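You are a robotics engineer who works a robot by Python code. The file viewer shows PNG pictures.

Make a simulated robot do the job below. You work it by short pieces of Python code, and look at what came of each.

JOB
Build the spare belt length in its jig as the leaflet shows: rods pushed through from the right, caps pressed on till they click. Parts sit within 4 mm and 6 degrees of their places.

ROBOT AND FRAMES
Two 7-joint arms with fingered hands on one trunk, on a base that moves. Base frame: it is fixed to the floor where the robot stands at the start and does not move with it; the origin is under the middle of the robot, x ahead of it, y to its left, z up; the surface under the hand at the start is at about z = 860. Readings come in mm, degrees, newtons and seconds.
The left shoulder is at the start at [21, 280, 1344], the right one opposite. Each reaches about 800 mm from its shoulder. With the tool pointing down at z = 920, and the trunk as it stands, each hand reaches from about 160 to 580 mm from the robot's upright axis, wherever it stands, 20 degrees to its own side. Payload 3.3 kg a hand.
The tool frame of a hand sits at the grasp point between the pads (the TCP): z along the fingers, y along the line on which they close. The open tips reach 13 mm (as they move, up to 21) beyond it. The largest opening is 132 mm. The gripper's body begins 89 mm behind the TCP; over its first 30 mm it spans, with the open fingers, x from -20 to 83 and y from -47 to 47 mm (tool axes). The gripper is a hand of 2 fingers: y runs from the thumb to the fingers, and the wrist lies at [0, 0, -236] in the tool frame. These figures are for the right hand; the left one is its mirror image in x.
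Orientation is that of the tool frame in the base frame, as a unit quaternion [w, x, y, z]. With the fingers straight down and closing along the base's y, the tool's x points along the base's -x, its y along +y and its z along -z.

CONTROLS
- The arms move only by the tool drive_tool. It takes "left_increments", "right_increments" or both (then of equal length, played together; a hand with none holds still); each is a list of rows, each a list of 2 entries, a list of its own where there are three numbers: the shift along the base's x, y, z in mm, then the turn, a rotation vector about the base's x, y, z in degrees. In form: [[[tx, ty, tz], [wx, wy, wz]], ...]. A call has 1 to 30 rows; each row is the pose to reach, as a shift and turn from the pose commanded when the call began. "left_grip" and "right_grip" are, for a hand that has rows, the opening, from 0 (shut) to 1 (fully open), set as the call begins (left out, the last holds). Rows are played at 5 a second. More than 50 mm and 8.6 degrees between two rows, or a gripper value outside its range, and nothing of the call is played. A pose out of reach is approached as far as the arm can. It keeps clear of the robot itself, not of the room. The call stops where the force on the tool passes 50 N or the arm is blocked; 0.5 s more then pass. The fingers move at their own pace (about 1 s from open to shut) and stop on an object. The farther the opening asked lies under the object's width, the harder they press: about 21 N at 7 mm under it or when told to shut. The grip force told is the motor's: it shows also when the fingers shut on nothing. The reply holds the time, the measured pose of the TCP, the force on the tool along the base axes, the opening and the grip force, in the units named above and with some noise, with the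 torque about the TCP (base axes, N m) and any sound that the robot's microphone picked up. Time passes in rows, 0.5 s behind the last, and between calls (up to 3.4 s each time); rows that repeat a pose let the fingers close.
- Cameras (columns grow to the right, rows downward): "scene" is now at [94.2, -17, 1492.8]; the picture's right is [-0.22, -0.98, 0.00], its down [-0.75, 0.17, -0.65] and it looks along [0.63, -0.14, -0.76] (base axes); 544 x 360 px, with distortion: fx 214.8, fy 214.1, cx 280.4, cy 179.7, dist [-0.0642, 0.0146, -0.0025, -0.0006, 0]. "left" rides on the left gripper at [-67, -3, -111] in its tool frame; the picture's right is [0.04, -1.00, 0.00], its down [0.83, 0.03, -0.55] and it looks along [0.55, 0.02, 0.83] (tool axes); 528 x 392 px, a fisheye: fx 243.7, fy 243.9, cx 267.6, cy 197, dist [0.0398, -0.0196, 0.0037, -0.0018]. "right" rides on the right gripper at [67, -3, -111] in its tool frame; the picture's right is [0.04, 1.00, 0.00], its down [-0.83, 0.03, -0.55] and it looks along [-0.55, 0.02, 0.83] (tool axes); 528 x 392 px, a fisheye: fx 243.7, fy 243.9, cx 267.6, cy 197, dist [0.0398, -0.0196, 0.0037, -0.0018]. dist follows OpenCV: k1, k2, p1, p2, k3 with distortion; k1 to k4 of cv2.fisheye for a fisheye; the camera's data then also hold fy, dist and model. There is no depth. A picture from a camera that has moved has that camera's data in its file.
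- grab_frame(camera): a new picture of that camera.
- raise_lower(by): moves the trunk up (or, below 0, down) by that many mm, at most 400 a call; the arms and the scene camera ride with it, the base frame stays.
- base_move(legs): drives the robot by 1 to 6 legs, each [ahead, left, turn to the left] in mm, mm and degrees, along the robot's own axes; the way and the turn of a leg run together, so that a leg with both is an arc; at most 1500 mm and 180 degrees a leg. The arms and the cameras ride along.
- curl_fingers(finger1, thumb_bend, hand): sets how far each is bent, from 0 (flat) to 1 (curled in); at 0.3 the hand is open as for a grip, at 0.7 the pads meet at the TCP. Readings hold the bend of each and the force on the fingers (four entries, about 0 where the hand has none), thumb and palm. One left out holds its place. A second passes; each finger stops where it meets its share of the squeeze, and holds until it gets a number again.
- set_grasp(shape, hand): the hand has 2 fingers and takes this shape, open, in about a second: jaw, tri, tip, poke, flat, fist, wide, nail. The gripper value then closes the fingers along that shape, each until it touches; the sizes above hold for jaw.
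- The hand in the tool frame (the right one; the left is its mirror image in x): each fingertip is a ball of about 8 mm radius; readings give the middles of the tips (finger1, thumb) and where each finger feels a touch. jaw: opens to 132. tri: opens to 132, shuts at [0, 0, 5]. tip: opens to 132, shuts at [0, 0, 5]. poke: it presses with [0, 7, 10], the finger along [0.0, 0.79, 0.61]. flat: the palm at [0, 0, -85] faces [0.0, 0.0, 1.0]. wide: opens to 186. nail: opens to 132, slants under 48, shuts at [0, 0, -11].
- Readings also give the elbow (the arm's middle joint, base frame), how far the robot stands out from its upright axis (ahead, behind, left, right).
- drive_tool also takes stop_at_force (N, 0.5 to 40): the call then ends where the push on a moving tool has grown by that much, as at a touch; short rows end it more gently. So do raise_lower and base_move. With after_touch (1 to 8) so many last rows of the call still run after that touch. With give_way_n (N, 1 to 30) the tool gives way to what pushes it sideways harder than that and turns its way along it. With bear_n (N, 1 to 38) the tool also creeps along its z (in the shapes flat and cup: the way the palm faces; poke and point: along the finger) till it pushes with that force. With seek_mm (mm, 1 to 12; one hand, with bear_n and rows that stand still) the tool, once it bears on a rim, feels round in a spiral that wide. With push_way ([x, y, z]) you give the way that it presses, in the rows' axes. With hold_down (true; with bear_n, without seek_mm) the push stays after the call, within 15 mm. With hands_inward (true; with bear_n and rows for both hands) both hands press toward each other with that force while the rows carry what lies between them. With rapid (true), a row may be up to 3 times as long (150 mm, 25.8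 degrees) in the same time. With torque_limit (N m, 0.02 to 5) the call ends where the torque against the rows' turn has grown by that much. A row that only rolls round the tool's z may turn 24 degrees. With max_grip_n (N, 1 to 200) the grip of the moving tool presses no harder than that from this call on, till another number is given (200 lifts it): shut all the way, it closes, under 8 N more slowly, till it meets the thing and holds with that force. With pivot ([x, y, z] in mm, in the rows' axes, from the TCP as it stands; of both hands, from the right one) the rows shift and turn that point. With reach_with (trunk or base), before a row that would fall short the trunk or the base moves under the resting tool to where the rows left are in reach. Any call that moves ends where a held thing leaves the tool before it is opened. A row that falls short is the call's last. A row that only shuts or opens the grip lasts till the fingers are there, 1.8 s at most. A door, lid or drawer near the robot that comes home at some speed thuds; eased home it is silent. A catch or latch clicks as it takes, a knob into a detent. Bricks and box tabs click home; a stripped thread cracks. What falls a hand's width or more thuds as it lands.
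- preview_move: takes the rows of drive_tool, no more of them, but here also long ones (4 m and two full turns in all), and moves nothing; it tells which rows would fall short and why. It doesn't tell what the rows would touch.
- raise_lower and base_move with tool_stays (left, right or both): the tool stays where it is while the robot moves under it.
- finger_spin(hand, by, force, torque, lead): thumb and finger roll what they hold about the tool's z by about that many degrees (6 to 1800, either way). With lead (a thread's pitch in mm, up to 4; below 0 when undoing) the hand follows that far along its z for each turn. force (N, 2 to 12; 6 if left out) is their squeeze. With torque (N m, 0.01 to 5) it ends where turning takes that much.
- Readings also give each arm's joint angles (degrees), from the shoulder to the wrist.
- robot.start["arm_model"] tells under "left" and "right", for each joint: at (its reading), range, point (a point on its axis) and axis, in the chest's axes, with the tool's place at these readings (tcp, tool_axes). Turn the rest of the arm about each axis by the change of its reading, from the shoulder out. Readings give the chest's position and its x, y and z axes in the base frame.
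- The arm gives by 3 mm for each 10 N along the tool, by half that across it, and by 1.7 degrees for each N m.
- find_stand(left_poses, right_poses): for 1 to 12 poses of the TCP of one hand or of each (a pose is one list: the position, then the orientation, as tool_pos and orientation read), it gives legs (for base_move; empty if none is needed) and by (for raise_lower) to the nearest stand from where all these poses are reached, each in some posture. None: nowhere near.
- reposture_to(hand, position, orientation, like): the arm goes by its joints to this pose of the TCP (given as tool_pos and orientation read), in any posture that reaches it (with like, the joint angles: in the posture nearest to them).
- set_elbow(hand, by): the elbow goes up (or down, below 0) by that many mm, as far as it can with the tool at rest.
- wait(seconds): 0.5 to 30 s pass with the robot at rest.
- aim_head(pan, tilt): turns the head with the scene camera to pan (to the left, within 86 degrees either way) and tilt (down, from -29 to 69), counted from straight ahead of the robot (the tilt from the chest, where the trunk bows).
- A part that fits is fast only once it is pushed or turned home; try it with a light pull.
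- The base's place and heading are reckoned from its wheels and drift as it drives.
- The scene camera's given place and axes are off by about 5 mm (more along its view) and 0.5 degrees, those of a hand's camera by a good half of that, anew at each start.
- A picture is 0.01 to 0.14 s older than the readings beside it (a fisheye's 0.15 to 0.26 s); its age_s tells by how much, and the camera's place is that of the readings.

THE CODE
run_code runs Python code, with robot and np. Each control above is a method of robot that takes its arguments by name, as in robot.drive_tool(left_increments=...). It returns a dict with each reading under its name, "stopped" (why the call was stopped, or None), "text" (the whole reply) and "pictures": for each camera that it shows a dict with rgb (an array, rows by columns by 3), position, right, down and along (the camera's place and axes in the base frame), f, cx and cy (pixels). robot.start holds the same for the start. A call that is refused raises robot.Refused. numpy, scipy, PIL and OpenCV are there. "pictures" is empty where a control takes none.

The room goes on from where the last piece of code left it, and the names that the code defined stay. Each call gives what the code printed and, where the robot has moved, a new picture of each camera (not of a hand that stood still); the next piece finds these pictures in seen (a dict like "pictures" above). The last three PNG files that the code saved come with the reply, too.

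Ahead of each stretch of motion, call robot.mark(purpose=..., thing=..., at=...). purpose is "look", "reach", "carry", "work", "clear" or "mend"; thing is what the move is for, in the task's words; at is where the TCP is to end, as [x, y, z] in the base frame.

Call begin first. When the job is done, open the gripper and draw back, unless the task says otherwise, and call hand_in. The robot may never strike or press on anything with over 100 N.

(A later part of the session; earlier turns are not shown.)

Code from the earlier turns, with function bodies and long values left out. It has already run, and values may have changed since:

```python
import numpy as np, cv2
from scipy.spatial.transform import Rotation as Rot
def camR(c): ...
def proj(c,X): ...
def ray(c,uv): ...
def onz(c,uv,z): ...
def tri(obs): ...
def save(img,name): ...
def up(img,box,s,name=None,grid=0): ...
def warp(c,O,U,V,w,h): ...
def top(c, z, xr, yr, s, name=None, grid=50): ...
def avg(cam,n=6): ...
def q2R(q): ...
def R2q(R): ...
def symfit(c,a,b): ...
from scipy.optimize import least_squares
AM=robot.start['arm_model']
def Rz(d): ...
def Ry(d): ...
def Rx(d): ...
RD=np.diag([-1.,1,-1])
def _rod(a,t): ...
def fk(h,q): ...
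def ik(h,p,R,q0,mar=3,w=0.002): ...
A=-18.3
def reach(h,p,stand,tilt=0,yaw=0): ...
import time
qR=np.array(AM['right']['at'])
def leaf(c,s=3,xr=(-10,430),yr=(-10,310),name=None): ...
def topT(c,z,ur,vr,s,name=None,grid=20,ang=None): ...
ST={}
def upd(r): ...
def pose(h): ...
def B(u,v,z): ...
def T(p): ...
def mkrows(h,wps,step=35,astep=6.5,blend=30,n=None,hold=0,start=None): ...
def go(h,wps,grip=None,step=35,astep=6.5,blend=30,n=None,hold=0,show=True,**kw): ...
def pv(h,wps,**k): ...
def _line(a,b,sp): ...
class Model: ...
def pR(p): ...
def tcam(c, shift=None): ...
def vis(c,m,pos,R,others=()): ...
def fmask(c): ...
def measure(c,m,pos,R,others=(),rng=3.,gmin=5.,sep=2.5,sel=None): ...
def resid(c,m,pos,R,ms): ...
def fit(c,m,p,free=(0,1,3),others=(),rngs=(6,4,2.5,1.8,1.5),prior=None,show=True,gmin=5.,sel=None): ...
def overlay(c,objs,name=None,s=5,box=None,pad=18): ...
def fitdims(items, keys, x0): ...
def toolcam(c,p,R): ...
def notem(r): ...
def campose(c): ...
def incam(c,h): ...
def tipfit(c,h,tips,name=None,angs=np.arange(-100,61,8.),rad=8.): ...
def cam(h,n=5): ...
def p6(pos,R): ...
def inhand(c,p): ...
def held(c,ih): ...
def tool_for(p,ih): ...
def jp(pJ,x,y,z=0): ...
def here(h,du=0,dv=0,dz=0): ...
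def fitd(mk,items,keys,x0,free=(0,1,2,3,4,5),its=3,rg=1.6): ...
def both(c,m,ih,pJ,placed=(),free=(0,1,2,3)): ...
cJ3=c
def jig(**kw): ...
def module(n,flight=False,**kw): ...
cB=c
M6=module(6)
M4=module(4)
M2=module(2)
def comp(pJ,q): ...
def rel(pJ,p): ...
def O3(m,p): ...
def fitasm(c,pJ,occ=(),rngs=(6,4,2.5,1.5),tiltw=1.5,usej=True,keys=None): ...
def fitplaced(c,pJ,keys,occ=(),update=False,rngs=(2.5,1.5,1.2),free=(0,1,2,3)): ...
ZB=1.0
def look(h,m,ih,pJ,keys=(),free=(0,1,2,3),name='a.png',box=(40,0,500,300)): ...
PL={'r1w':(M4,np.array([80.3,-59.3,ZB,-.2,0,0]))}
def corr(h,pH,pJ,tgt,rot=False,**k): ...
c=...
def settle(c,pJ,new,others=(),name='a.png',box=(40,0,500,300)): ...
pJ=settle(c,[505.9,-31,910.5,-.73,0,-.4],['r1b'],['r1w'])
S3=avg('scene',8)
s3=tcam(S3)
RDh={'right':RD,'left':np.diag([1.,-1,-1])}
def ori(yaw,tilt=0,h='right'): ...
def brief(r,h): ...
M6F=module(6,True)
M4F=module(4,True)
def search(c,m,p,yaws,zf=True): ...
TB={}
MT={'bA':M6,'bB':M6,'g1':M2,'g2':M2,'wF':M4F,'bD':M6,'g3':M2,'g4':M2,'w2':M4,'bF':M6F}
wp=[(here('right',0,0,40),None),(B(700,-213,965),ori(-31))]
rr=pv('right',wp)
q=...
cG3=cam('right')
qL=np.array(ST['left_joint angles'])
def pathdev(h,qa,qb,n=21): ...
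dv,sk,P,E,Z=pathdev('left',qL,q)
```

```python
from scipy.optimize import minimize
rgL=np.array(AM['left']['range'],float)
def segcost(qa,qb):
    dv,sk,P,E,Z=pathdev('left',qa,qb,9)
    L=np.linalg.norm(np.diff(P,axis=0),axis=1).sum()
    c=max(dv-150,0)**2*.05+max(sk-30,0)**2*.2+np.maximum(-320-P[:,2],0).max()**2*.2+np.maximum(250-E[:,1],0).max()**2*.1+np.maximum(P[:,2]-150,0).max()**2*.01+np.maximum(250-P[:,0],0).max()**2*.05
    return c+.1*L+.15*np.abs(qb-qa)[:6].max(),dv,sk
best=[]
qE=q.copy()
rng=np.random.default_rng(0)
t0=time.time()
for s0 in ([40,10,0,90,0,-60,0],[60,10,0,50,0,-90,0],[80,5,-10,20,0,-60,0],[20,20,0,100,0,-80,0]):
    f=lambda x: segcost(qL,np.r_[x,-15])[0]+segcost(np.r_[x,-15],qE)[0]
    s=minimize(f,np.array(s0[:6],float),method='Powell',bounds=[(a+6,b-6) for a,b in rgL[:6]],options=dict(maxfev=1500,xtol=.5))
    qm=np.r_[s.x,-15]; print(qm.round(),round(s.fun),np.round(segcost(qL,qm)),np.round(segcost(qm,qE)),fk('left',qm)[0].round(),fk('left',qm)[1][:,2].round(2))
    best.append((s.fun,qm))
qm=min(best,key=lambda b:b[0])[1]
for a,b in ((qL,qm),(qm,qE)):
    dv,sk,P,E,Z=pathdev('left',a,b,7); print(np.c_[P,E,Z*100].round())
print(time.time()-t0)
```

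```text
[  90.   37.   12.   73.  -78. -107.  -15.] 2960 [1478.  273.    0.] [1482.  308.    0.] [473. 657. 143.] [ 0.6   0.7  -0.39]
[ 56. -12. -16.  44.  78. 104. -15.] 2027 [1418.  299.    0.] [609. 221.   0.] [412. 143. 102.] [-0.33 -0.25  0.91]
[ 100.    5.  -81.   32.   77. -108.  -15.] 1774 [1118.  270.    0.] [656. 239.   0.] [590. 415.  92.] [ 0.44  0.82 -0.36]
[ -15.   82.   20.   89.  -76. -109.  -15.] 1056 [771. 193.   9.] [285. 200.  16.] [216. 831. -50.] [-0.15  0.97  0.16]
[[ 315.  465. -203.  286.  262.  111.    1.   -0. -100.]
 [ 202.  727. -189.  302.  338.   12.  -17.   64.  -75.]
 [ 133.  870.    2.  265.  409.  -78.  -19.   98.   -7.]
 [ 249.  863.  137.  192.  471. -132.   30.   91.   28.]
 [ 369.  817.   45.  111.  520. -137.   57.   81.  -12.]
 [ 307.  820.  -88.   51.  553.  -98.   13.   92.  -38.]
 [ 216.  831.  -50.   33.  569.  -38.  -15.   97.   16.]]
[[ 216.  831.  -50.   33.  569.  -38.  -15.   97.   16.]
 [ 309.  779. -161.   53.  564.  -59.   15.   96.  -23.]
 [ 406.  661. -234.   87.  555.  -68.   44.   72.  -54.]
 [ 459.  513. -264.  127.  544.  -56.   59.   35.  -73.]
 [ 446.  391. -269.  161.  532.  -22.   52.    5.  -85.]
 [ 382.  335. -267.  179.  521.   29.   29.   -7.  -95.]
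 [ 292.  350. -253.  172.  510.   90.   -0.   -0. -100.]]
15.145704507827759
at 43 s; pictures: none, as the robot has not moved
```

```python
def fkv(h,Q):
    m=AM[h]; N=len(Q); R=np.tile(np.eye(3),(N,1,1)); t=np.zeros((N,3)); pts=[]
    for i in range(7):
        a=np.array(m['axis'][i]); a=a/np.linalg.norm(a); p=np.array(m['point'][i])
        pts.append(R@p+t)
        K=np.array([[0,-a[2],a[1]],[a[2],0,-a[0]],[-a[1],a[0],0]]); th=np.radians(Q[:,i]-m['at'][i])[:,None,None]
        Ri=np.eye(3)+np.sin(th)*K+(1-np.cos(th))*(K@K)
        t=np.einsum('nij,nj->ni',R,p-Ri@p)+t; R=R@Ri
    return R@np.array(m['tcp'])+t,R@np.array(m['tool_axes']).T,np.stack(pts,1)
def segv(Qa,Qb,n=9):
    s=np.linspace(0,1,n)[None,:,None]; Q=Qa[:,None]+(Qb-Qa)[:,None]*s
    P,R,pts=fkv('left',Q.reshape(-1,7)); P=P.reshape(-1,n,3); E=pts[:,3].reshape(-1,n,3)
    a=P[:,:1];d=P[:,-1:]-a;t=np.clip(((P-a)*d).sum(2)/np.maximum((d*d).sum(2),1e-6),0,1)
    dv=np.linalg.norm(P-a-t[...,None]*d,axis=2).max(1); sk=np.minimum(P[:,0,2],P[:,-1,2])-P[...,2].min(1)
    L=np.linalg.norm(np.diff(P,axis=1),axis=2).sum(1)
    pen=np.maximum(dv-170,0)*3+np.maximum(sk-35,0)*6+np.maximum(-300-P[...,2].min(1),0)*6+np.maximum(235-E[...,1].min(1),0)*4+np.maximum(230-P[...,0].min(1),0)*3
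    return pen*3+L+1.5*np.abs(Qb-Qa)[:,:6].max(1),dv,sk,L
def plan(nv,qE,seed):
    rng=np.random.default_rng(seed); N=1500
    lo=rgL[:,0]+5;hi=rgL[:,1]-5
    mu=np.array([qL+(qE-qL)*(k+1)/(nv+1) for k in range(nv)]); mu[:,3]=40; mu[:,0]=70; mu[:,5]=-60; sd=np.tile([35,25,50,30,50,40,0.],(nv,1))
    for it in range(22):
        X=np.clip(mu+sd*rng.standard_normal((N,nv,7)),lo,hi)
        ch=[np.tile(qL,(N,1))]+[X[:,k] for k in range(nv)]+[np.tile(qE,(N,1))]
        cs=sum(segv(ch[k],ch[k+1])[0] for k in range(nv+1))
        el=X[np.argsort(cs)[:60]]; mu=el.mean(0); sd=el.std(0)*1.1
    ch=[qL]+list(mu)+[qE]
    print(nv,round(cs.min()),[m.round().tolist() for m in mu],[np.round([x[0] for x in segv(ch[k][None],ch[k+1][None])[1:]]).tolist() for k in range(nv+1)],[fk('left',m)[0].round().tolist() for m in mu])
    return cs.min(),mu
t0=time.time(); res=[]
for pe in ([300,350,-240],[420,450,-240]):
    qE=ik('left',np.array(pe,float),RDh['left'],qR)[0]; print(pe,qE.round())
    for nv in (1,2):
        for sd in (0,1): res.append((plan(nv,qE,sd),qE))
print(time.time()-t0)
print('bottles',T(onz(S3,[(108,182),(95,207),(72,225)],790)).round(),T(onz(S3,[(80,160),(45,190)],930)).round())
```

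```text
[300, 350, -240] [ 126.   56. -121.  127.  -78.   15.   67.]
1 3588 [[123.0, 0.0, -58.0, 22.0, 79.0, -110.0, -16.0]] [[198.0, 0.0, 920.0], [245.0, 0.0, 1276.0]] [[530.0, 392.0, 246.0]]
1 3598 [[124.0, 2.0, -55.0, 22.0, 79.0, -110.0, -16.0]] [[195.0, 0.0, 908.0], [249.0, 0.0, 1300.0]] [[526.0, 399.0, 253.0]]
2 1302 [[61.0, 23.0, 88.0, 47.0, 79.0, -107.0, -44.0], [61.0, 23.0, -101.0, 47.0, -79.0, -107.0, 12.0]] [[42.0, 8.0, 291.0], [1.0, 1.0, 4.0], [50.0, 5.0, 349.0]] [[507.0, 519.0, -275.0], [507.0, 517.0, -275.0]]
2 1313 [[63.0, 24.0, 87.0, 46.0, 79.0, -106.0, -44.0], [62.0, 21.0, -100.0, 46.0, -79.0, -106.0, 12.0]] [[46.0, 8.0, 296.0], [3.0, 3.0, 14.0], [48.0, 7.0, 350.0]] [[515.0, 517.0, -262.0], [517.0, 510.0, -264.0]]
[420, 450, -240] [ 123.   44. -138.   79.  -71.   27.   30.]
1 3183 [[126.0, 7.0, -33.0, 11.0, 40.0, -87.0, -35.0]] [[175.0, 0.0, 999.0], [236.0, 0.0, 1186.0]] [[553.0, 498.0, 243.0]]
1 3131 [[131.0, 10.0, -24.0, 7.0, 32.0, -82.0, -35.0]] [[171.0, 0.0, 1013.0], [231.0, 0.0, 1208.0]] [[550.0, 516.0, 263.0]]
2 1154 [[61.0, 26.0, 85.0, 46.0, 79.0, -107.0, -56.0], [62.0, 25.0, -79.0, 46.0, -79.0, -107.0, -13.0]] [[33.0, 7.0, 286.0], [2.0, 2.0, 8.0], [54.0, 2.0, 222.0]] [[499.0, 547.0, -264.0], [500.0, 544.0, -264.0]]
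2 1167 [[63.0, 28.0, 84.0, 44.0, 79.0, -105.0, -56.0], [63.0, 24.0, -80.0, 44.0, -79.0, -105.0, -13.0]] [[33.0, 8.0, 289.0], [5.0, 4.0, 22.0], [53.0, 4.0, 224.0]] [[503.0, 550.0, -254.0], [506.0, 542.0, -256.0]]
36.897788763046265
bottles [[608. 961. 790.]
 [496. 918. 790.]
 [412. 940. 790.]] [[590. 961. 930.]
 [454. 959. 930.]]
at 43 s; pictures: none, as the robot has not moved
```

```python
def leg_to(u,v,hrel):
    x,y,hd=ST['robot x, y, heading']; tg=B(u,v,0); turn=A+hrel-hd
    d=Rz(-(hd+turn/2))@np.array([tg[0]-x,tg[1]-y,0]); k=np.sinc(np.radians(turn)/2/np.pi)
    return [float(d[0]/k),float(d[1]/k),float(turn)]
def stand(): 
    x,y,hd=ST['robot x, y, heading']; return np.r_[T([x,y,0])[:2],hd-A].round(1)
print(stand()); lg=leg_to(195,-38,-0.7); print(lg)
robot.mark(purpose='reach',thing='blue belt module',at=list(B(609,448,877)))
r=upd(robot.base_move(legs=[lg],tool_stays='right')); brief(r,'both'); print(stand(),r['chest position'])
```

```text
[184.1 130.8  27.5]
[-28.844652959455765, -168.45027746750463, -28.2]
left uvz [ 526.6  421.5 1067.8] ypr [179.    0.    0.1] F [ 0.4 -0.2  0.5] M [-0.01  0.02 -0.01] w 131.9 gf 0.1 tips [[0.5, 73.6, 4.8], [0.2, -74.7, 5.3]] q [112.0, -9.2, 93.4, 108.7, 83.1, 20.0, -100.1]
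right uvz [ 702.1 -214.6  964.7] ypr [-31.5  -0.2   0.2] F [-0.1 -0.6 -0.4] M [-0.01  0.03 -0.02] w 55.4 gf 0.2 tips [[-0.5, 36.0, 4.8], [0.2, -36.7, 4.9]] q [98.6, -1.5, -123.2, 44.7, -70.6, 28.8, 79.4]
   stopped: None ['clock: 47.4']
[196.7 -40.6  -1.1] [180.2, -100.3, 1282.3]
at 47 s; pictures: scene, left
```

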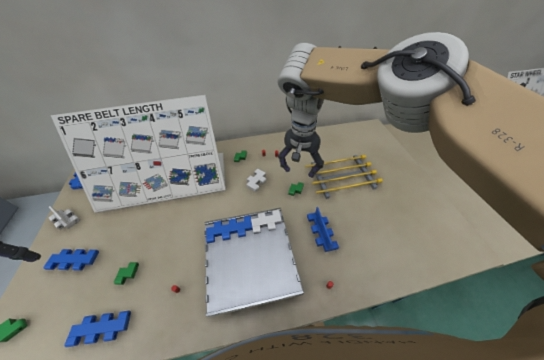

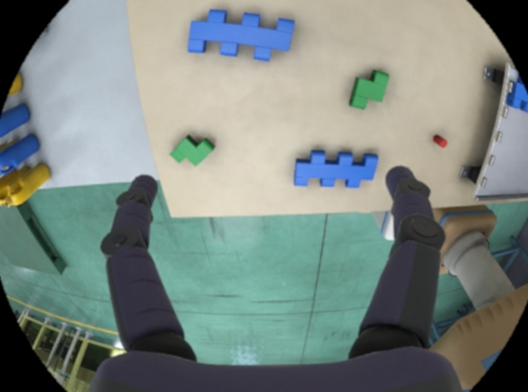

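```python
cL=cam('left')
for k in ('bB','bA','g1','g2'): TB[k]=fit(cL,MT[k],TB[k],free=(0,1,3))
def chest(): return np.array(ST['chest position']),np.array(ST['chest axes']).T
def w_of(h,q):
    cp,cR=chest(); p,R,_=fk(h,np.array(q,float)); return cp+cR@p,Rot.from_matrix(cR@R).as_matrix()
def ikw(h,p,R,q0=None,mar=3):
    cp,cR=chest(); return ik(h,cR.T@(p-cp),cR.T@R,np.array(ST[h+'_joint angles'] if q0 is None else q0,float),mar)
qL=np.array(ST['left_joint angles'])
v1=np.array([67,24,85,46,79,-107,-56.]); v2=np.array([67,24,-85,46,-79,-107,0.])
pe=B(TB['bB'][0],TB['bB'][1],950); Re=ori(TB['bB'][3],h='left'); qE,e=ikw('left',pe,Re,qR); print(qE.round(),e)
for a,b in ((qL,v1),(v1,v2),(v2,qE)):
    print(np.round([x[0] for x in segv(a[None],b[None])[1:]]))
    for s in np.linspace(0,1,5):
        p,R=w_of('left',a+(b-a)*s); print('  ',T(p).round(),T(R[:,2]).round(2),T(p+R@[0,80,10]).round(),T(p+R@[0,-80,10]).round())
```

```text
fit [616.88 449.47 860.   -13.33   0.     0.  ] n 233 med|r| 0.23 in 0.94
fit [430.09 329.62 860.    -5.23   0.     0.  ] n 224 med|r| 0.18 in 0.88
fit [546.   291.13 860.   -12.69   0.     0.  ] n 123 med|r| 0.18 in 0.93
fit [472.74 531.62 860.   -52.98   0.     0.  ] n 107 med|r| 0.23 in 0.78
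[ 109.   50. -135.   74.  -63.   20.   11.] 0.0006903522261164233
[ 53.  19. 307.]
   [ 522.  421. 1072.] [ 0. -0. -1.] [ 523.  501. 1062.] [ 520.  341. 1062.]
   [ 634.  493. 1046.] [ 0.37  0.11 -0.92] [ 633.  574. 1044.] [ 642.  415. 1028.]
   [ 719.  519. 1037.] [ 0.68  0.05 -0.73] [ 723.  599. 1032.] [ 729.  439. 1028.]
   [ 757.  503. 1040.] [ 0.87 -0.17 -0.47] [ 773.  580. 1021.] [ 759.  423. 1051.]
   [ 740.  476. 1057.] [ 0.9  -0.41 -0.15] [ 773.  538. 1017.] [ 725.  406. 1093.]
[ 3.  2. 13.]
   [ 740.  476. 1057.] [ 0.9  -0.41 -0.15] [ 773.  538. 1017.] [ 725.  406. 1093.]
   [ 739.  479. 1055.] [ 0.5  -0.43 -0.75] [ 805.  525. 1060.] [ 682.  425. 1034.]
   [ 738.  481. 1055.] [ 0.06  0.2  -0.98] [ 818.  473. 1048.] [ 659.  494. 1042.]
   [ 737.  484. 1055.] [ 0.01  0.85 -0.52] [785. 459. 996.] [ 688.  526. 1104.]
   [ 736.  486. 1058.] [0.38 0.92 0.09] [733. 506. 980.] [ 747.  485. 1138.]
[ 74.   2. 248.]
   [ 736.  486. 1058.] [0.38 0.92 0.09] [733. 506. 980.] [ 747.  485. 1138.]
   [ 751.  520. 1025.] [ 0.38  0.89 -0.26] [746. 510. 946.] [ 764.  548. 1100.]
   [739. 527. 987.] [ 0.33  0.72 -0.61] [727. 488. 917.] [ 757.  581. 1044.]
   [692. 504. 955.] [ 0.2   0.42 -0.88] [674. 440. 909.] [714. 576. 983.]
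   [617. 449. 950.] [-0.  0. -1.] [598. 372. 940.] [635. 527. 940.]
at 47 s; pictures: none, as the robot has not moved
```

```python
v1[0]=v2[0]=70
pe=B(TB['bB'][0]-5,TB['bB'][1],1025); qE,e=ikw('left',pe,Re,qR); print(qE.round(),e)
lo=min(min((p+R@[0,sy*80,10])[2] for sy in (-1,1)) for p,R in [w_of('left',v2+(qE-v2)*s) for s in np.linspace(0,1,15)]); print('lowest tip',lo)
for qv in (v1,v2,qE):
    p,R=w_of('left',qv)
    try:
        r=upd(robot.reposture_to(hand='left',position=[float(v) for v in p],orientation=R2q(R),like=[float(v) for v in qv])); brief(r,'left')
    except robot.Refused as e: print('refused',e); break
    if r['stopped'] or np.abs(np.array(r['left_joint angles'])-qv).max()>25: print('differs'); break
```

```text
[ 122.   50. -138.   77.  -72.   24.   10.] 0.0020695090555949668
lowest tip 974.6592747764313
left uvz [ 753.9  478.  1081.2] ypr [-125.8   61.7   77. ] F [1.  1.  0.2] M [ 0.02 -0.   -0.03] w 131.9 gf 0.1 tips [[0.5, 73.6, 4.8], [0.2, -74.7, 5.3]] q [69.3, 22.9, 83.7, 48.5, 77.4, -108.5, -53.3]
   stopped: None ['clock: 50.1']
left uvz [ 750.2  489.7 1081.2] ypr [-21.4   4.8  96. ] F [0.7 0.2 0.5] M [ 0.01 -0.03  0.02] w 131.9 gf 0.1 tips [[0.5, 73.6, 4.8], [0.2, -74.7, 5.3]] q [69.7, 25.5, -84.5, 48.2, -77.3, -107.5, -1.9]
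   stopped: None ['clock: 54.6']
left uvz [ 611.5  448.1 1023.9] ypr [-13.4   0.1  -0.1] F [-0.3 -1.6 -0.2] M [ 0.   -0.01  0.02] w 131.9 gf 0.0 tips [[0.5, 73.6, 4.8], [0.2, -74.7, 5.3]] q [121.5, 52.0, -134.4, 78.0, -75.1, 21.9, 9.3]
   stopped: None ['clock: 58.2']
at 58 s; pictures: scene, left
```

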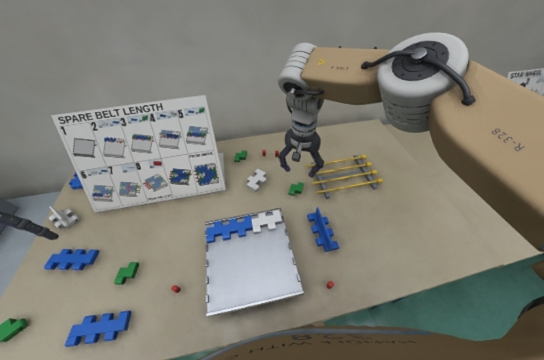

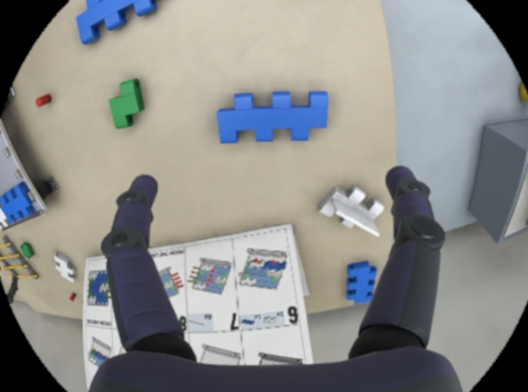

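```python
r=upd(robot.wait(seconds=0.5))
cL=cam('left'); cLw=cL
for k in ('bB','wF','bD','g1'): TB[k]=fit(cL,MT[k],TB[k],free=(0,1,3))
p=TB['bB']
r=go('left',[(B(p[0],p[1],p[2]+44),ori(p[3],h='left'))],hold=2)
c=cam('left'); p=fit(c,M6,p,free=(0,1,2,3,4,5)); print(inhand(c,p)[0].round(2)); TB['bB']=p
overlay(c,[(M6,p)],'a.png',pad=40);
```

```text
fit [616.87 450.35 860.   -13.38   0.     0.  ] n 220 med|r| 0.17 in 0.94
fit [763.63 523.89 860.   -46.72   0.     0.  ] n 192 med|r| 0.29 in 0.78
fit [955.82 534.58 860.   -92.87   0.     0.  ] n 194 med|r| 0.26 in 0.74
fit [545.95 292.15 860.   -12.85   0.     0.  ] n 118 med|r| 0.25 in 0.92
left uvz [617.  450.1 905.1] ypr [-13.4   0.1  -0.1] F [0. 0. 0.] M [-0.03 -0.03 -0.01] w 131.9 gf 0.0 tips [[0.5, 73.6, 4.8], [0.2, -74.7, 5.3]] q [98.1, 52.1, -124.3, 70.2, -64.4, 13.6, 7.4]
   stopped: None ['clock: 60.4']
fit [617.49 450.12 860.18 -13.29  -1.03   0.21] n 263 med|r| 0.19 in 0.85
[ 0.55 -0.26 44.92]
at 60 s; pictures: scene, left, a.png
```

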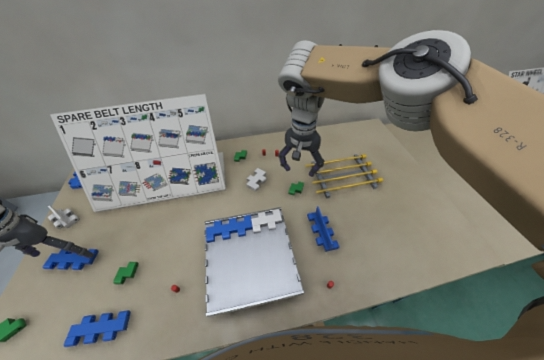

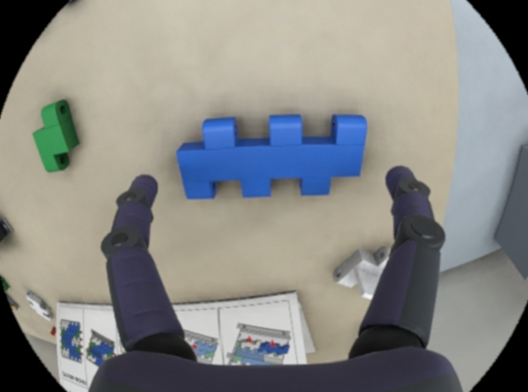

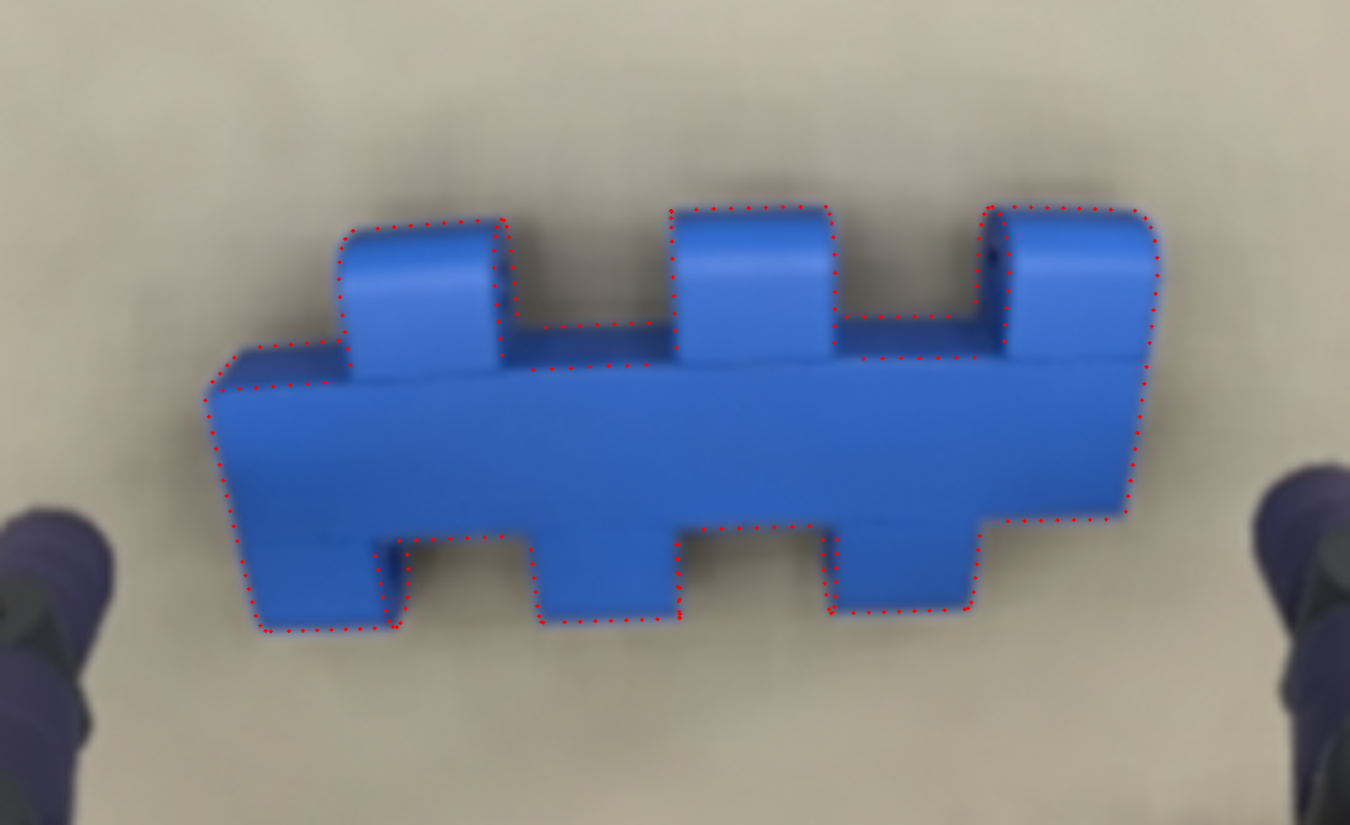

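```python
def grasp(h,m,p,close,zin=16.3,yawoff=0,step=16):
    r=go(h,[(B(p[0],p[1],p[2]+zin),ori(p[3]+yawoff,h=h))],step=step,hold=2)
    c=cam(h); p=fit(c,m,p,free=(0,1,2,3),rngs=(3,2,1.5)); d=p[:3]+[0,0,zin]-c['tp']; print('left to go',d.round(2))
    if np.abs(d).max()>4: raise RuntimeError('off')
    r=go(h,[(here(h,*d),None)],grip=close,n=1,hold=3)
    c=cam(h); p=fit(c,m,p,free=(0,1,2,3),rngs=(4,2.5,1.5)); ih=inhand(c,p); print('inhand',ih[0].round(2))
    return ih,c
p[4:]=0
ih,c=grasp('left',M6,p,0.78,zin=15.5)
s4=tcam(avg('scene',6))
pJ=fitasm(s4,pJ+[7,2,0,0,0,0],tiltw=10)
tp,tR=tool_for(jp(pJ*[1,1,0,1,0,0]+[0,0,910,0,0,0],37,0,24),ih)
wp=[(here('left',-5,-10,80),None),(tp+B(5,60,8),None),(tp,tR)]
pv('left',wp+[(tp-[0,0,24],None)]);
```

```text
left uvz [618.7 449.8 876.4] ypr [-13.5  -0.4   0.3] F [0.3 0.  0.1] M [ 0.    0.02 -0.01] w 131.9 gf 0.0 tips [[0.5, 73.6, 4.8], [0.2, -74.7, 5.3]] q [93.2, 51.0, -123.9, 68.2, -60.2, 12.4, 7.7]
   stopped: None ['clock: 61.4']
fit [617.66 450.35 860.79 -13.52   0.     0.  ] n 259 med|r| 0.29 in 0.76
left to go [-0.99  0.54 -0.11]
left uvz [617.9 449.5 875.8] ypr [-13.5  -0.4   0.3] F [-0.1  0.3  0.8] M [ 0.07 -0.01  0.01] w 116.7 gf 21.1 tips [[-0.2, 64.6, 5.6], [0.0, -64.7, 6.4]] q [93.3, 51.2, -123.9, 68.3, -60.2, 12.4, 7.6]
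   stopped: None ['clock: 62.6']
fit [617.59 450.76 859.84 -13.52   0.     0.  ] n 247 med|r| 0.29 in 0.75
inhand [-0.74 -1.09 15.96]
asm [500.71 -28.31 906.61  -0.65  -0.02  -0.01] n 548 med 0.14
every row is in reach
left fingertips at the last pose, as now bent (base frame): [[481.0, -256.0, 919.0], [522.0, -134.0, 920.0]]
at 63 s; pictures: scene, left
```

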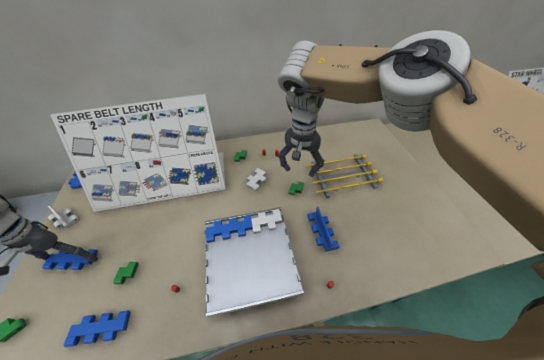

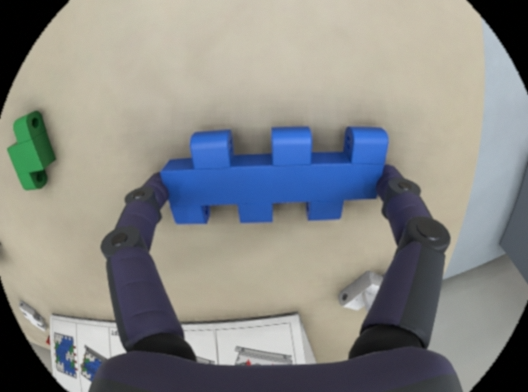

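```python
pJ=np.array([507,-29,910,-.7,0,0])
tp,tR=tool_for(jp(pJ,37,0,25),ih)
robot.mark(purpose='carry',thing='blue belt module',at=list(tp-[0,0,25]))
wp=[(here('left',-5,-10,80),None),(tp+B(5,60,8),None),(tp,tR)]
r=go('left',wp,hold=3,step=42)
c,pH,pJ,o=look('left',M6,ih,pJ,['r1w','r1b'],free=(0,1,2,3,4,5))
```

```text
left uvz [543.  -28.1 951.2] ypr [-0.5 -0.2  0.4] F [ 0.1 -0.1 -0.8] M [-0.03  0.01  0.  ] w 116.0 gf 20.5 tips [[-0.2, 64.6, 5.6], [0.0, -64.7, 6.4]] q [100.9, -9.5, -109.5, 85.2, -70.0, 11.6, 95.4]
   stopped: None ['clock: 67.1']
fit [542.86 -27.59 935.32  -0.3   -0.33   0.45] n 221 med|r| 0.27 in 0.75
asm [505.87 -27.97 908.35  -1.06  -0.27   0.56] n 402 med 0.19
held [37.1   1.32 26.79  0.76 -0.05 -0.11] inhand [-0.18 -0.43 15.88]
   r1w [ 79.99 -58.91   1.31   0.52   0.     0.  ] n 60
   r1b [78.18 40.26  1.37 -0.58 -0.   -0.  ] n 89
at 67 s; pictures: scene, left, a.png
```

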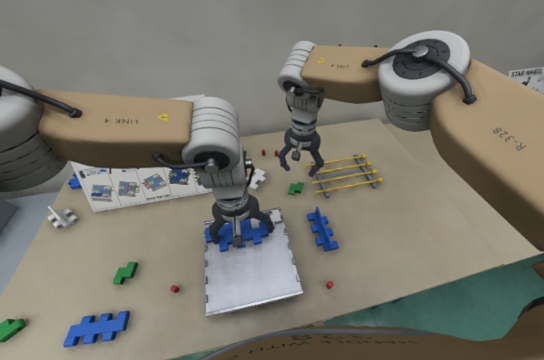

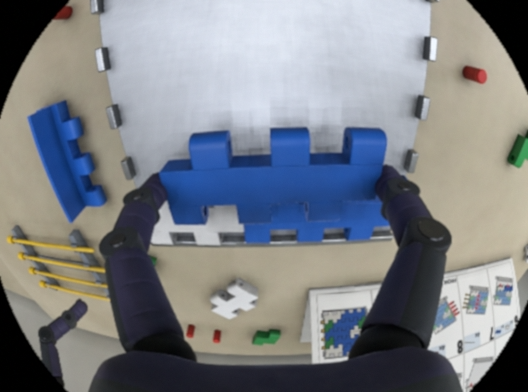

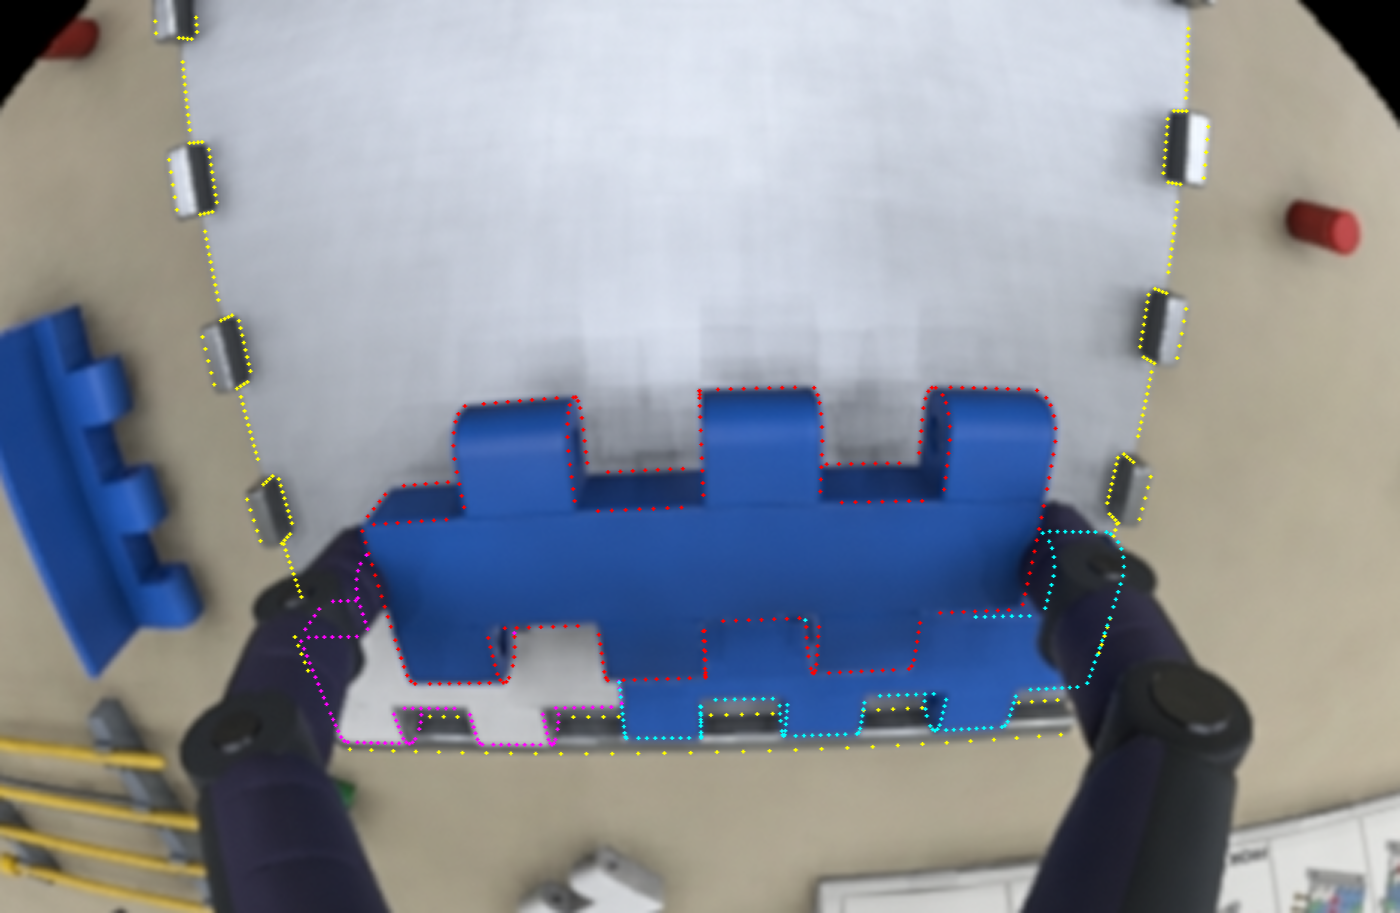

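```python
r=corr('left',pH,pJ,[37,0.75,19.5,0],rot=True,n=2)
c,pH,pJ,o=look('left',M6,ih,pJ,['r1w','r1b'],free=(0,1,2,3,4,5),name=None)
q=rel(pJ,pH)
if abs(q[1]-.75)<0.9 and abs(q[3])<.5:
    r=corr('left',pH,pJ,[37,0.75,4,0],n=4,stop_at_force=2.5)
    if r['stopped']: r=upd(robot.wait(seconds=0.5))
    c,pH,pJ,o=look('left',M6,ih,pJ,['r1w','r1b'],free=(0,1,2,3,4,5))
```

```text
cmd [-0.08 -0.5  -7.3 ] dyaw -0.76
left uvz [544.5 -28.9 944.2] ypr [-1.  -0.   0.5] F [ 0.3 -0.1 -0.6] M [ 0.03 -0.02 -0.02] w 116.0 gf 20.9 tips [[-0.2, 64.6, 5.6], [0.0, -64.7, 6.4]] q [99.9, -9.9, -110.4, 84.3, -69.4, 11.0, 94.5]
   stopped: None ['clock: 68.1']
fit [544.38 -28.31 928.38  -0.86  -0.37   0.65] n 224 med|r| 0.25 in 0.73
asm [506.99 -29.57 909.75  -1.09  -0.14   0.15] n 390 med 0.19
held [37.41  2.02 18.54  0.24 -0.23  0.5 ] inhand [-0.15 -0.45 15.82]
   r1w [ 80.44 -58.92   0.84  -0.05  -0.    -0.  ] n 47
   r1b [78.16 40.16  1.24 -0.23  0.    0.  ] n 98
at 68 s; pictures: scene, left
```

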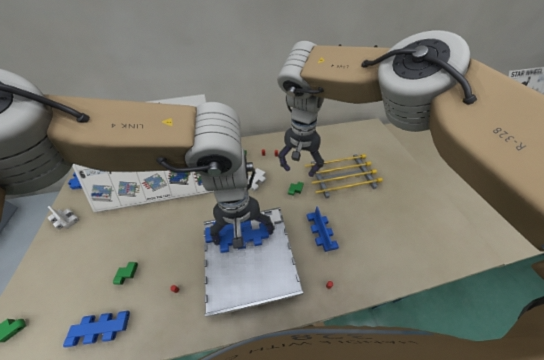

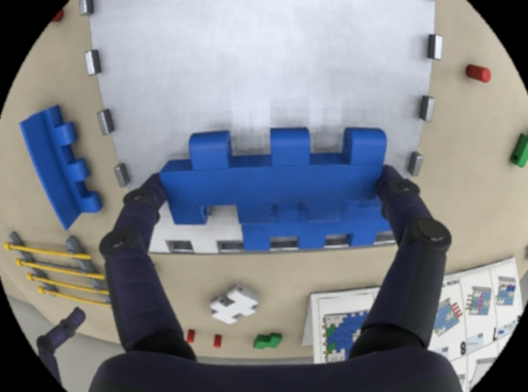

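```python
r=corr('left',pH,pJ,[37,0.7,18.0,0],n=1)
c,pH,pJ,o=look('left',M6,ih,pJ,['r1w','r1b'],free=(0,1,2,3,4,5),name=None)
q=rel(pJ,pH)
if abs(q[1]-.7)<0.7 and abs(q[3])<.5:
    r=corr('left',pH,pJ,[37,0.7,4,0],n=4,stop_at_force=2.5)
    if r['stopped']: r=upd(robot.wait(seconds=0.5))
    c,pH,pJ,o=look('left',M6,ih,pJ,['r1w','r1b'],free=(0,1,2,3,4,5))
```

```text
cmd [-0.43 -1.31 -0.54] dyaw 0
left uvz [542.2 -29.8 942.9] ypr [-1.  -0.   0.5] F [ 0.2  0.1 -0.6] M [-0.    0.01 -0.01] w 116.0 gf 21.2 tips [[-0.2, 64.6, 5.6], [0.0, -64.7, 6.4]] q [99.8, -10.3, -110.4, 84.0, -69.4, 11.0, 94.6]
   stopped: None ['clock: 69.0']
fit [542.06 -29.18 927.08  -0.84  -0.47   0.69] n 221 med|r| 0.25 in 0.74
asm [505.3  -28.47 909.31  -1.12  -0.12   0.17] n 388 med 0.2
held [36.81  0.07 17.69  0.29 -0.35  0.53] inhand [-0.12 -0.46 15.82]
   r1w [ 79.85 -58.8    1.19  -0.12  -0.    -0.  ] n 61
   r1b [78.39 40.3   1.29 -0.57  0.    0.  ] n 98
cmd [  0.23   0.67 -13.69] dyaw 0
left uvz [543.  -29.  928.1] ypr [-1.  -0.   0.5] F [ 0.1  0.  -0.4] M [-0.    0.04  0.04] w 116.0 gf 21.1 tips [[-0.2, 64.6, 5.6], [0.0, -64.7, 6.4]] q [97.9, -10.4, -111.7, 83.1, -68.4, 9.6, 94.0]
   stopped: None ['clock: 70.6']
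fit [542.99 -28.37 912.59  -0.81  -1.42   0.84] n 217 med|r| 0.28 in 0.72
asm [505.89 -29.2  908.78  -1.07   0.02   0.26] n 383 med 0.19
held [37.07  1.54  3.82  0.26 -1.44  0.58] inhand [ 0.01 -0.48 15.52]
   r1w [ 80.01 -58.91   1.08  -0.11  -0.     0.  ] n 73
   r1b [78.13 40.24  1.56 -0.44  0.   -0.  ] n 109
at 71 s; pictures: scene, left, a.png
```

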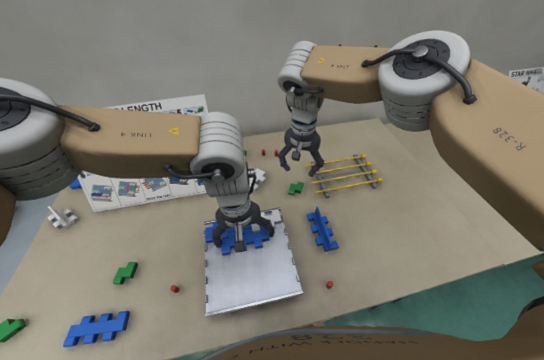

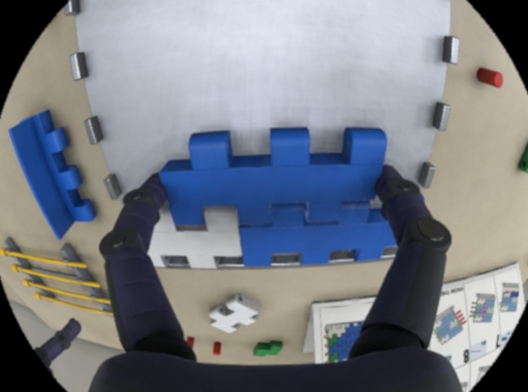

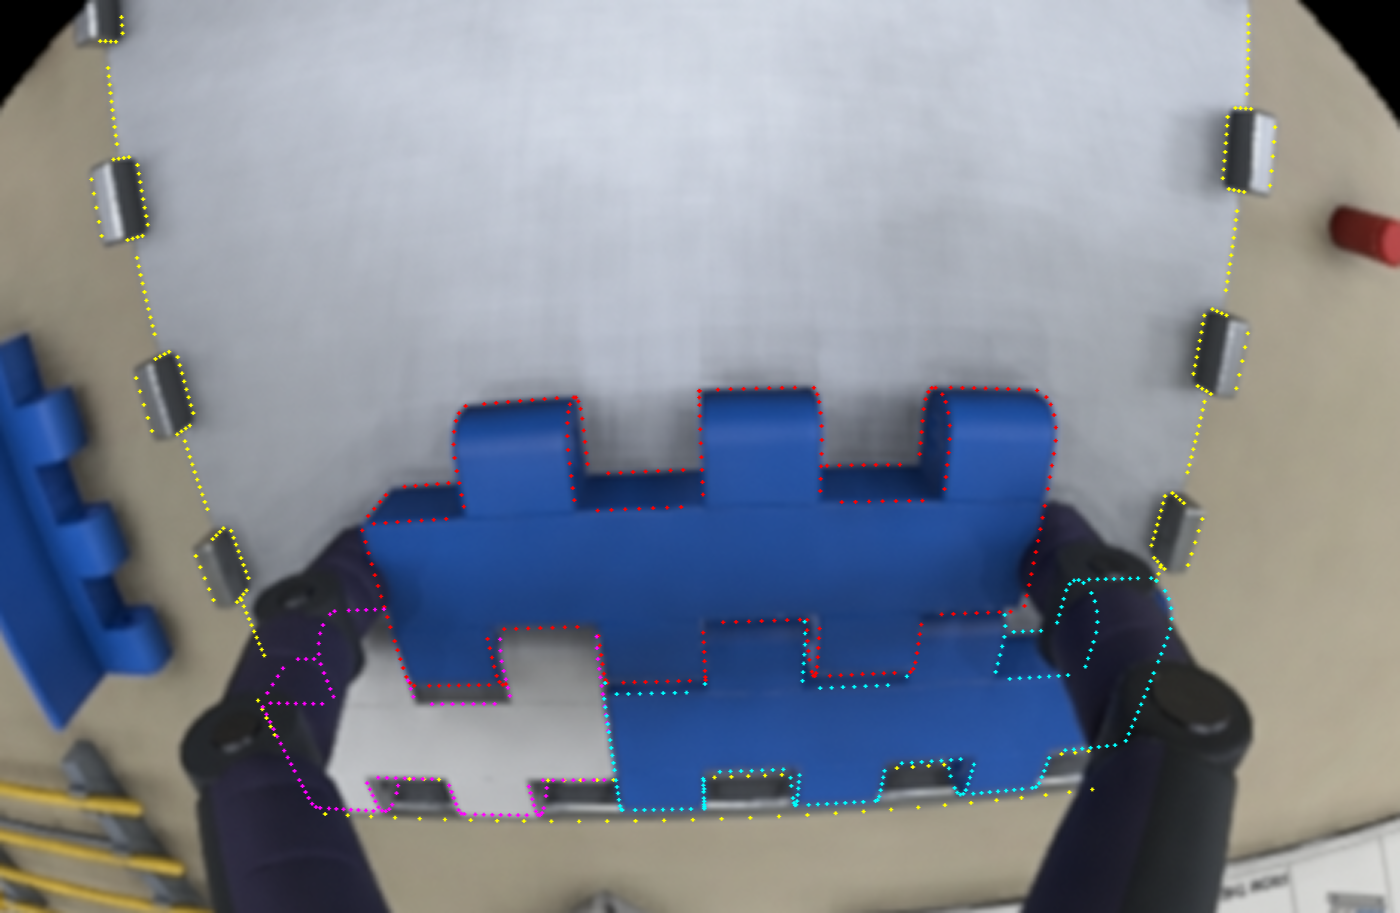

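```python
r=corr('left',pH,pJ,[40.3,0.7,1.8,0],n=2)
c,pH,pJ,o=look('left',M6,ih,pJ,['r1w','r1b'],free=(0,1,2,3,4,5),name=None)
```

```text
cmd [ 3.21 -0.89 -2.02] dyaw 0
left uvz [546.6 -31.6 926.7] ypr [-1.  -0.   0.5] F [ 0.2  0.3 -0.8] M [0.04 0.   0.  ] w 116.0 gf 20.8 tips [[-0.2, 64.6, 5.6], [0.0, -64.7, 6.4]] q [97.6, -11.0, -112.1, 81.6, -68.2, 9.9, 93.1]
   stopped: None ['clock: 71.7']
fit [546.57 -30.93 911.11  -0.77  -1.28   0.92] n 230 med|r| 0.25 in 0.72
asm [506.5  -30.27 909.72  -1.06   0.01   0.22] n 384 med 0.2
held [40.07  0.09  1.4   0.29 -1.28  0.71] inhand [-0.01 -0.52 15.59]
   r1w [ 79.88 -58.93   1.2    0.19   0.    -0.  ] n 71
   r1b [78.74 40.23  1.25  0.17  0.   -0.  ] n 90
at 72 s; pictures: scene
```

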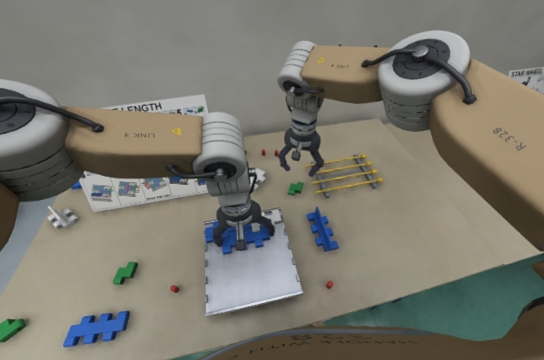

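```python
cR=cam('right',10)
a=up(cR['rgb'],(145,115,275,285),5.5); b=up(cLw['rgb'],(0,0,10,10),1)
save(a,'a.png')
cc=cam('left',4)
up(cB['rgb'],(470,80,528,180),9,'b.png')
up(cR['rgb'],(50,190,140,280),10,'c.png');
```

```text
at 72 s; pictures: a.png, b.png, c.png
```

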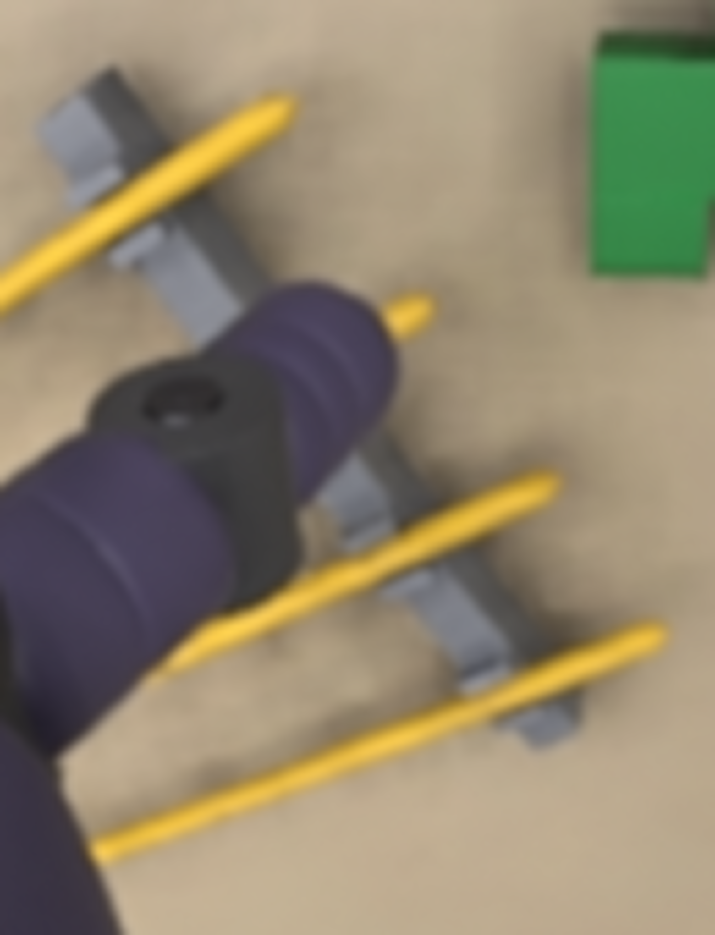

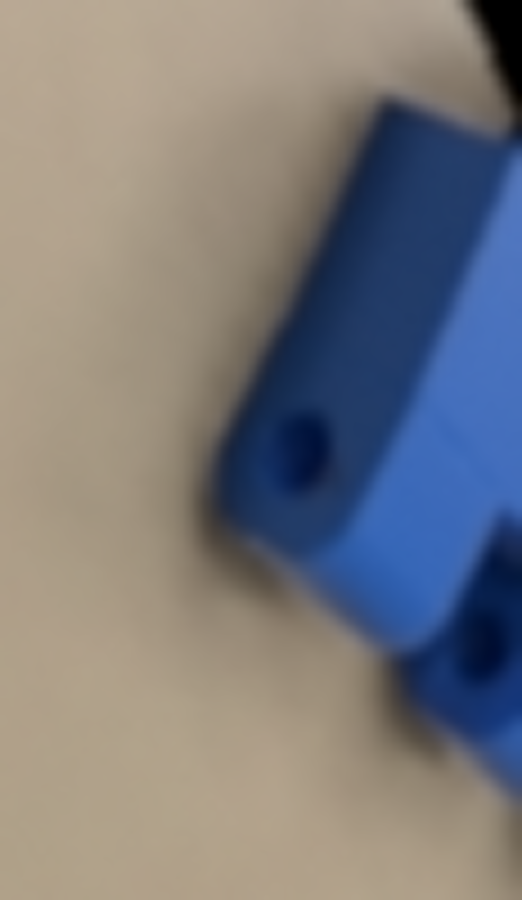

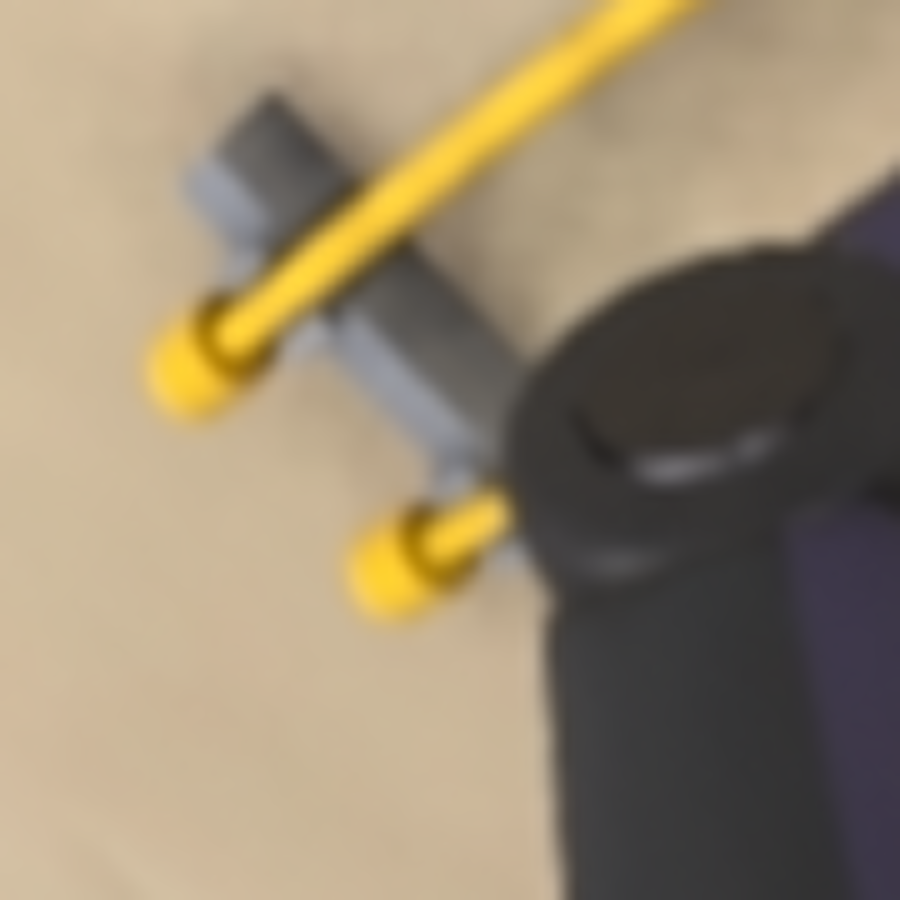

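```python
def release(h,grip,key,m,pH,pJ,upz=32,others=(),wait=3,box=(40,0,500,300)):
    q=rel(pJ,pH); robot.mark(purpose='clear',thing='belt module',at=[float(v) for v in here(h,0,0,upz)])
    rows=[[[0,0,0],[0,0,0]]]*wait+[[[0,0,upz*s],[0,0,0]] for s in (.25,.7,1,1)]
    r=upd(robot.drive_tool(**{h+'_increments':rows,h+'_grip':float(grip)})); brief(r,h)
    PL[key]=(m,np.array([q[0],q[1],ZB,q[3],0,0]))
    c=cam(h); pJ=settle(c,pJ,[key],list(others),box=box)
    return c,pJ
PL['r1b']=(M6,np.array([79.1,40.3,ZB,0,0,0]))
c,pJ=release('left',1.0,'r2b',M6,pH,pJ,others=['r1w','r1b'],wait=2)
```

```text
left uvz [547.  -28.9 959.8] ypr [-1.  -0.2  0.4] F [-1.   0.2 -0.4] M [-0.02  0.03 -0.01] w 131.3 gf 0.0 tips [[-0.5, 73.6, 4.5], [-0.4, -75.2, 6.1]] q [101.5, -9.8, -108.7, 83.9, -71.1, 12.5, 94.0]
   stopped: None ['clock: 73.7']
asm [506.64 -27.28 914.29  -1.1   -0.28   0.2 ] n 473 med 0.19
   r2b [40.05 -0.34  0.71  0.2  -0.   -0.  ] n 218
   r1w [ 79.94 -59.12   1.28   0.52   0.     0.  ] n 94
   r1b [78.78 40.26  1.33  0.21  0.    0.  ] n 140
at 74 s; pictures: scene, left, a.png
```

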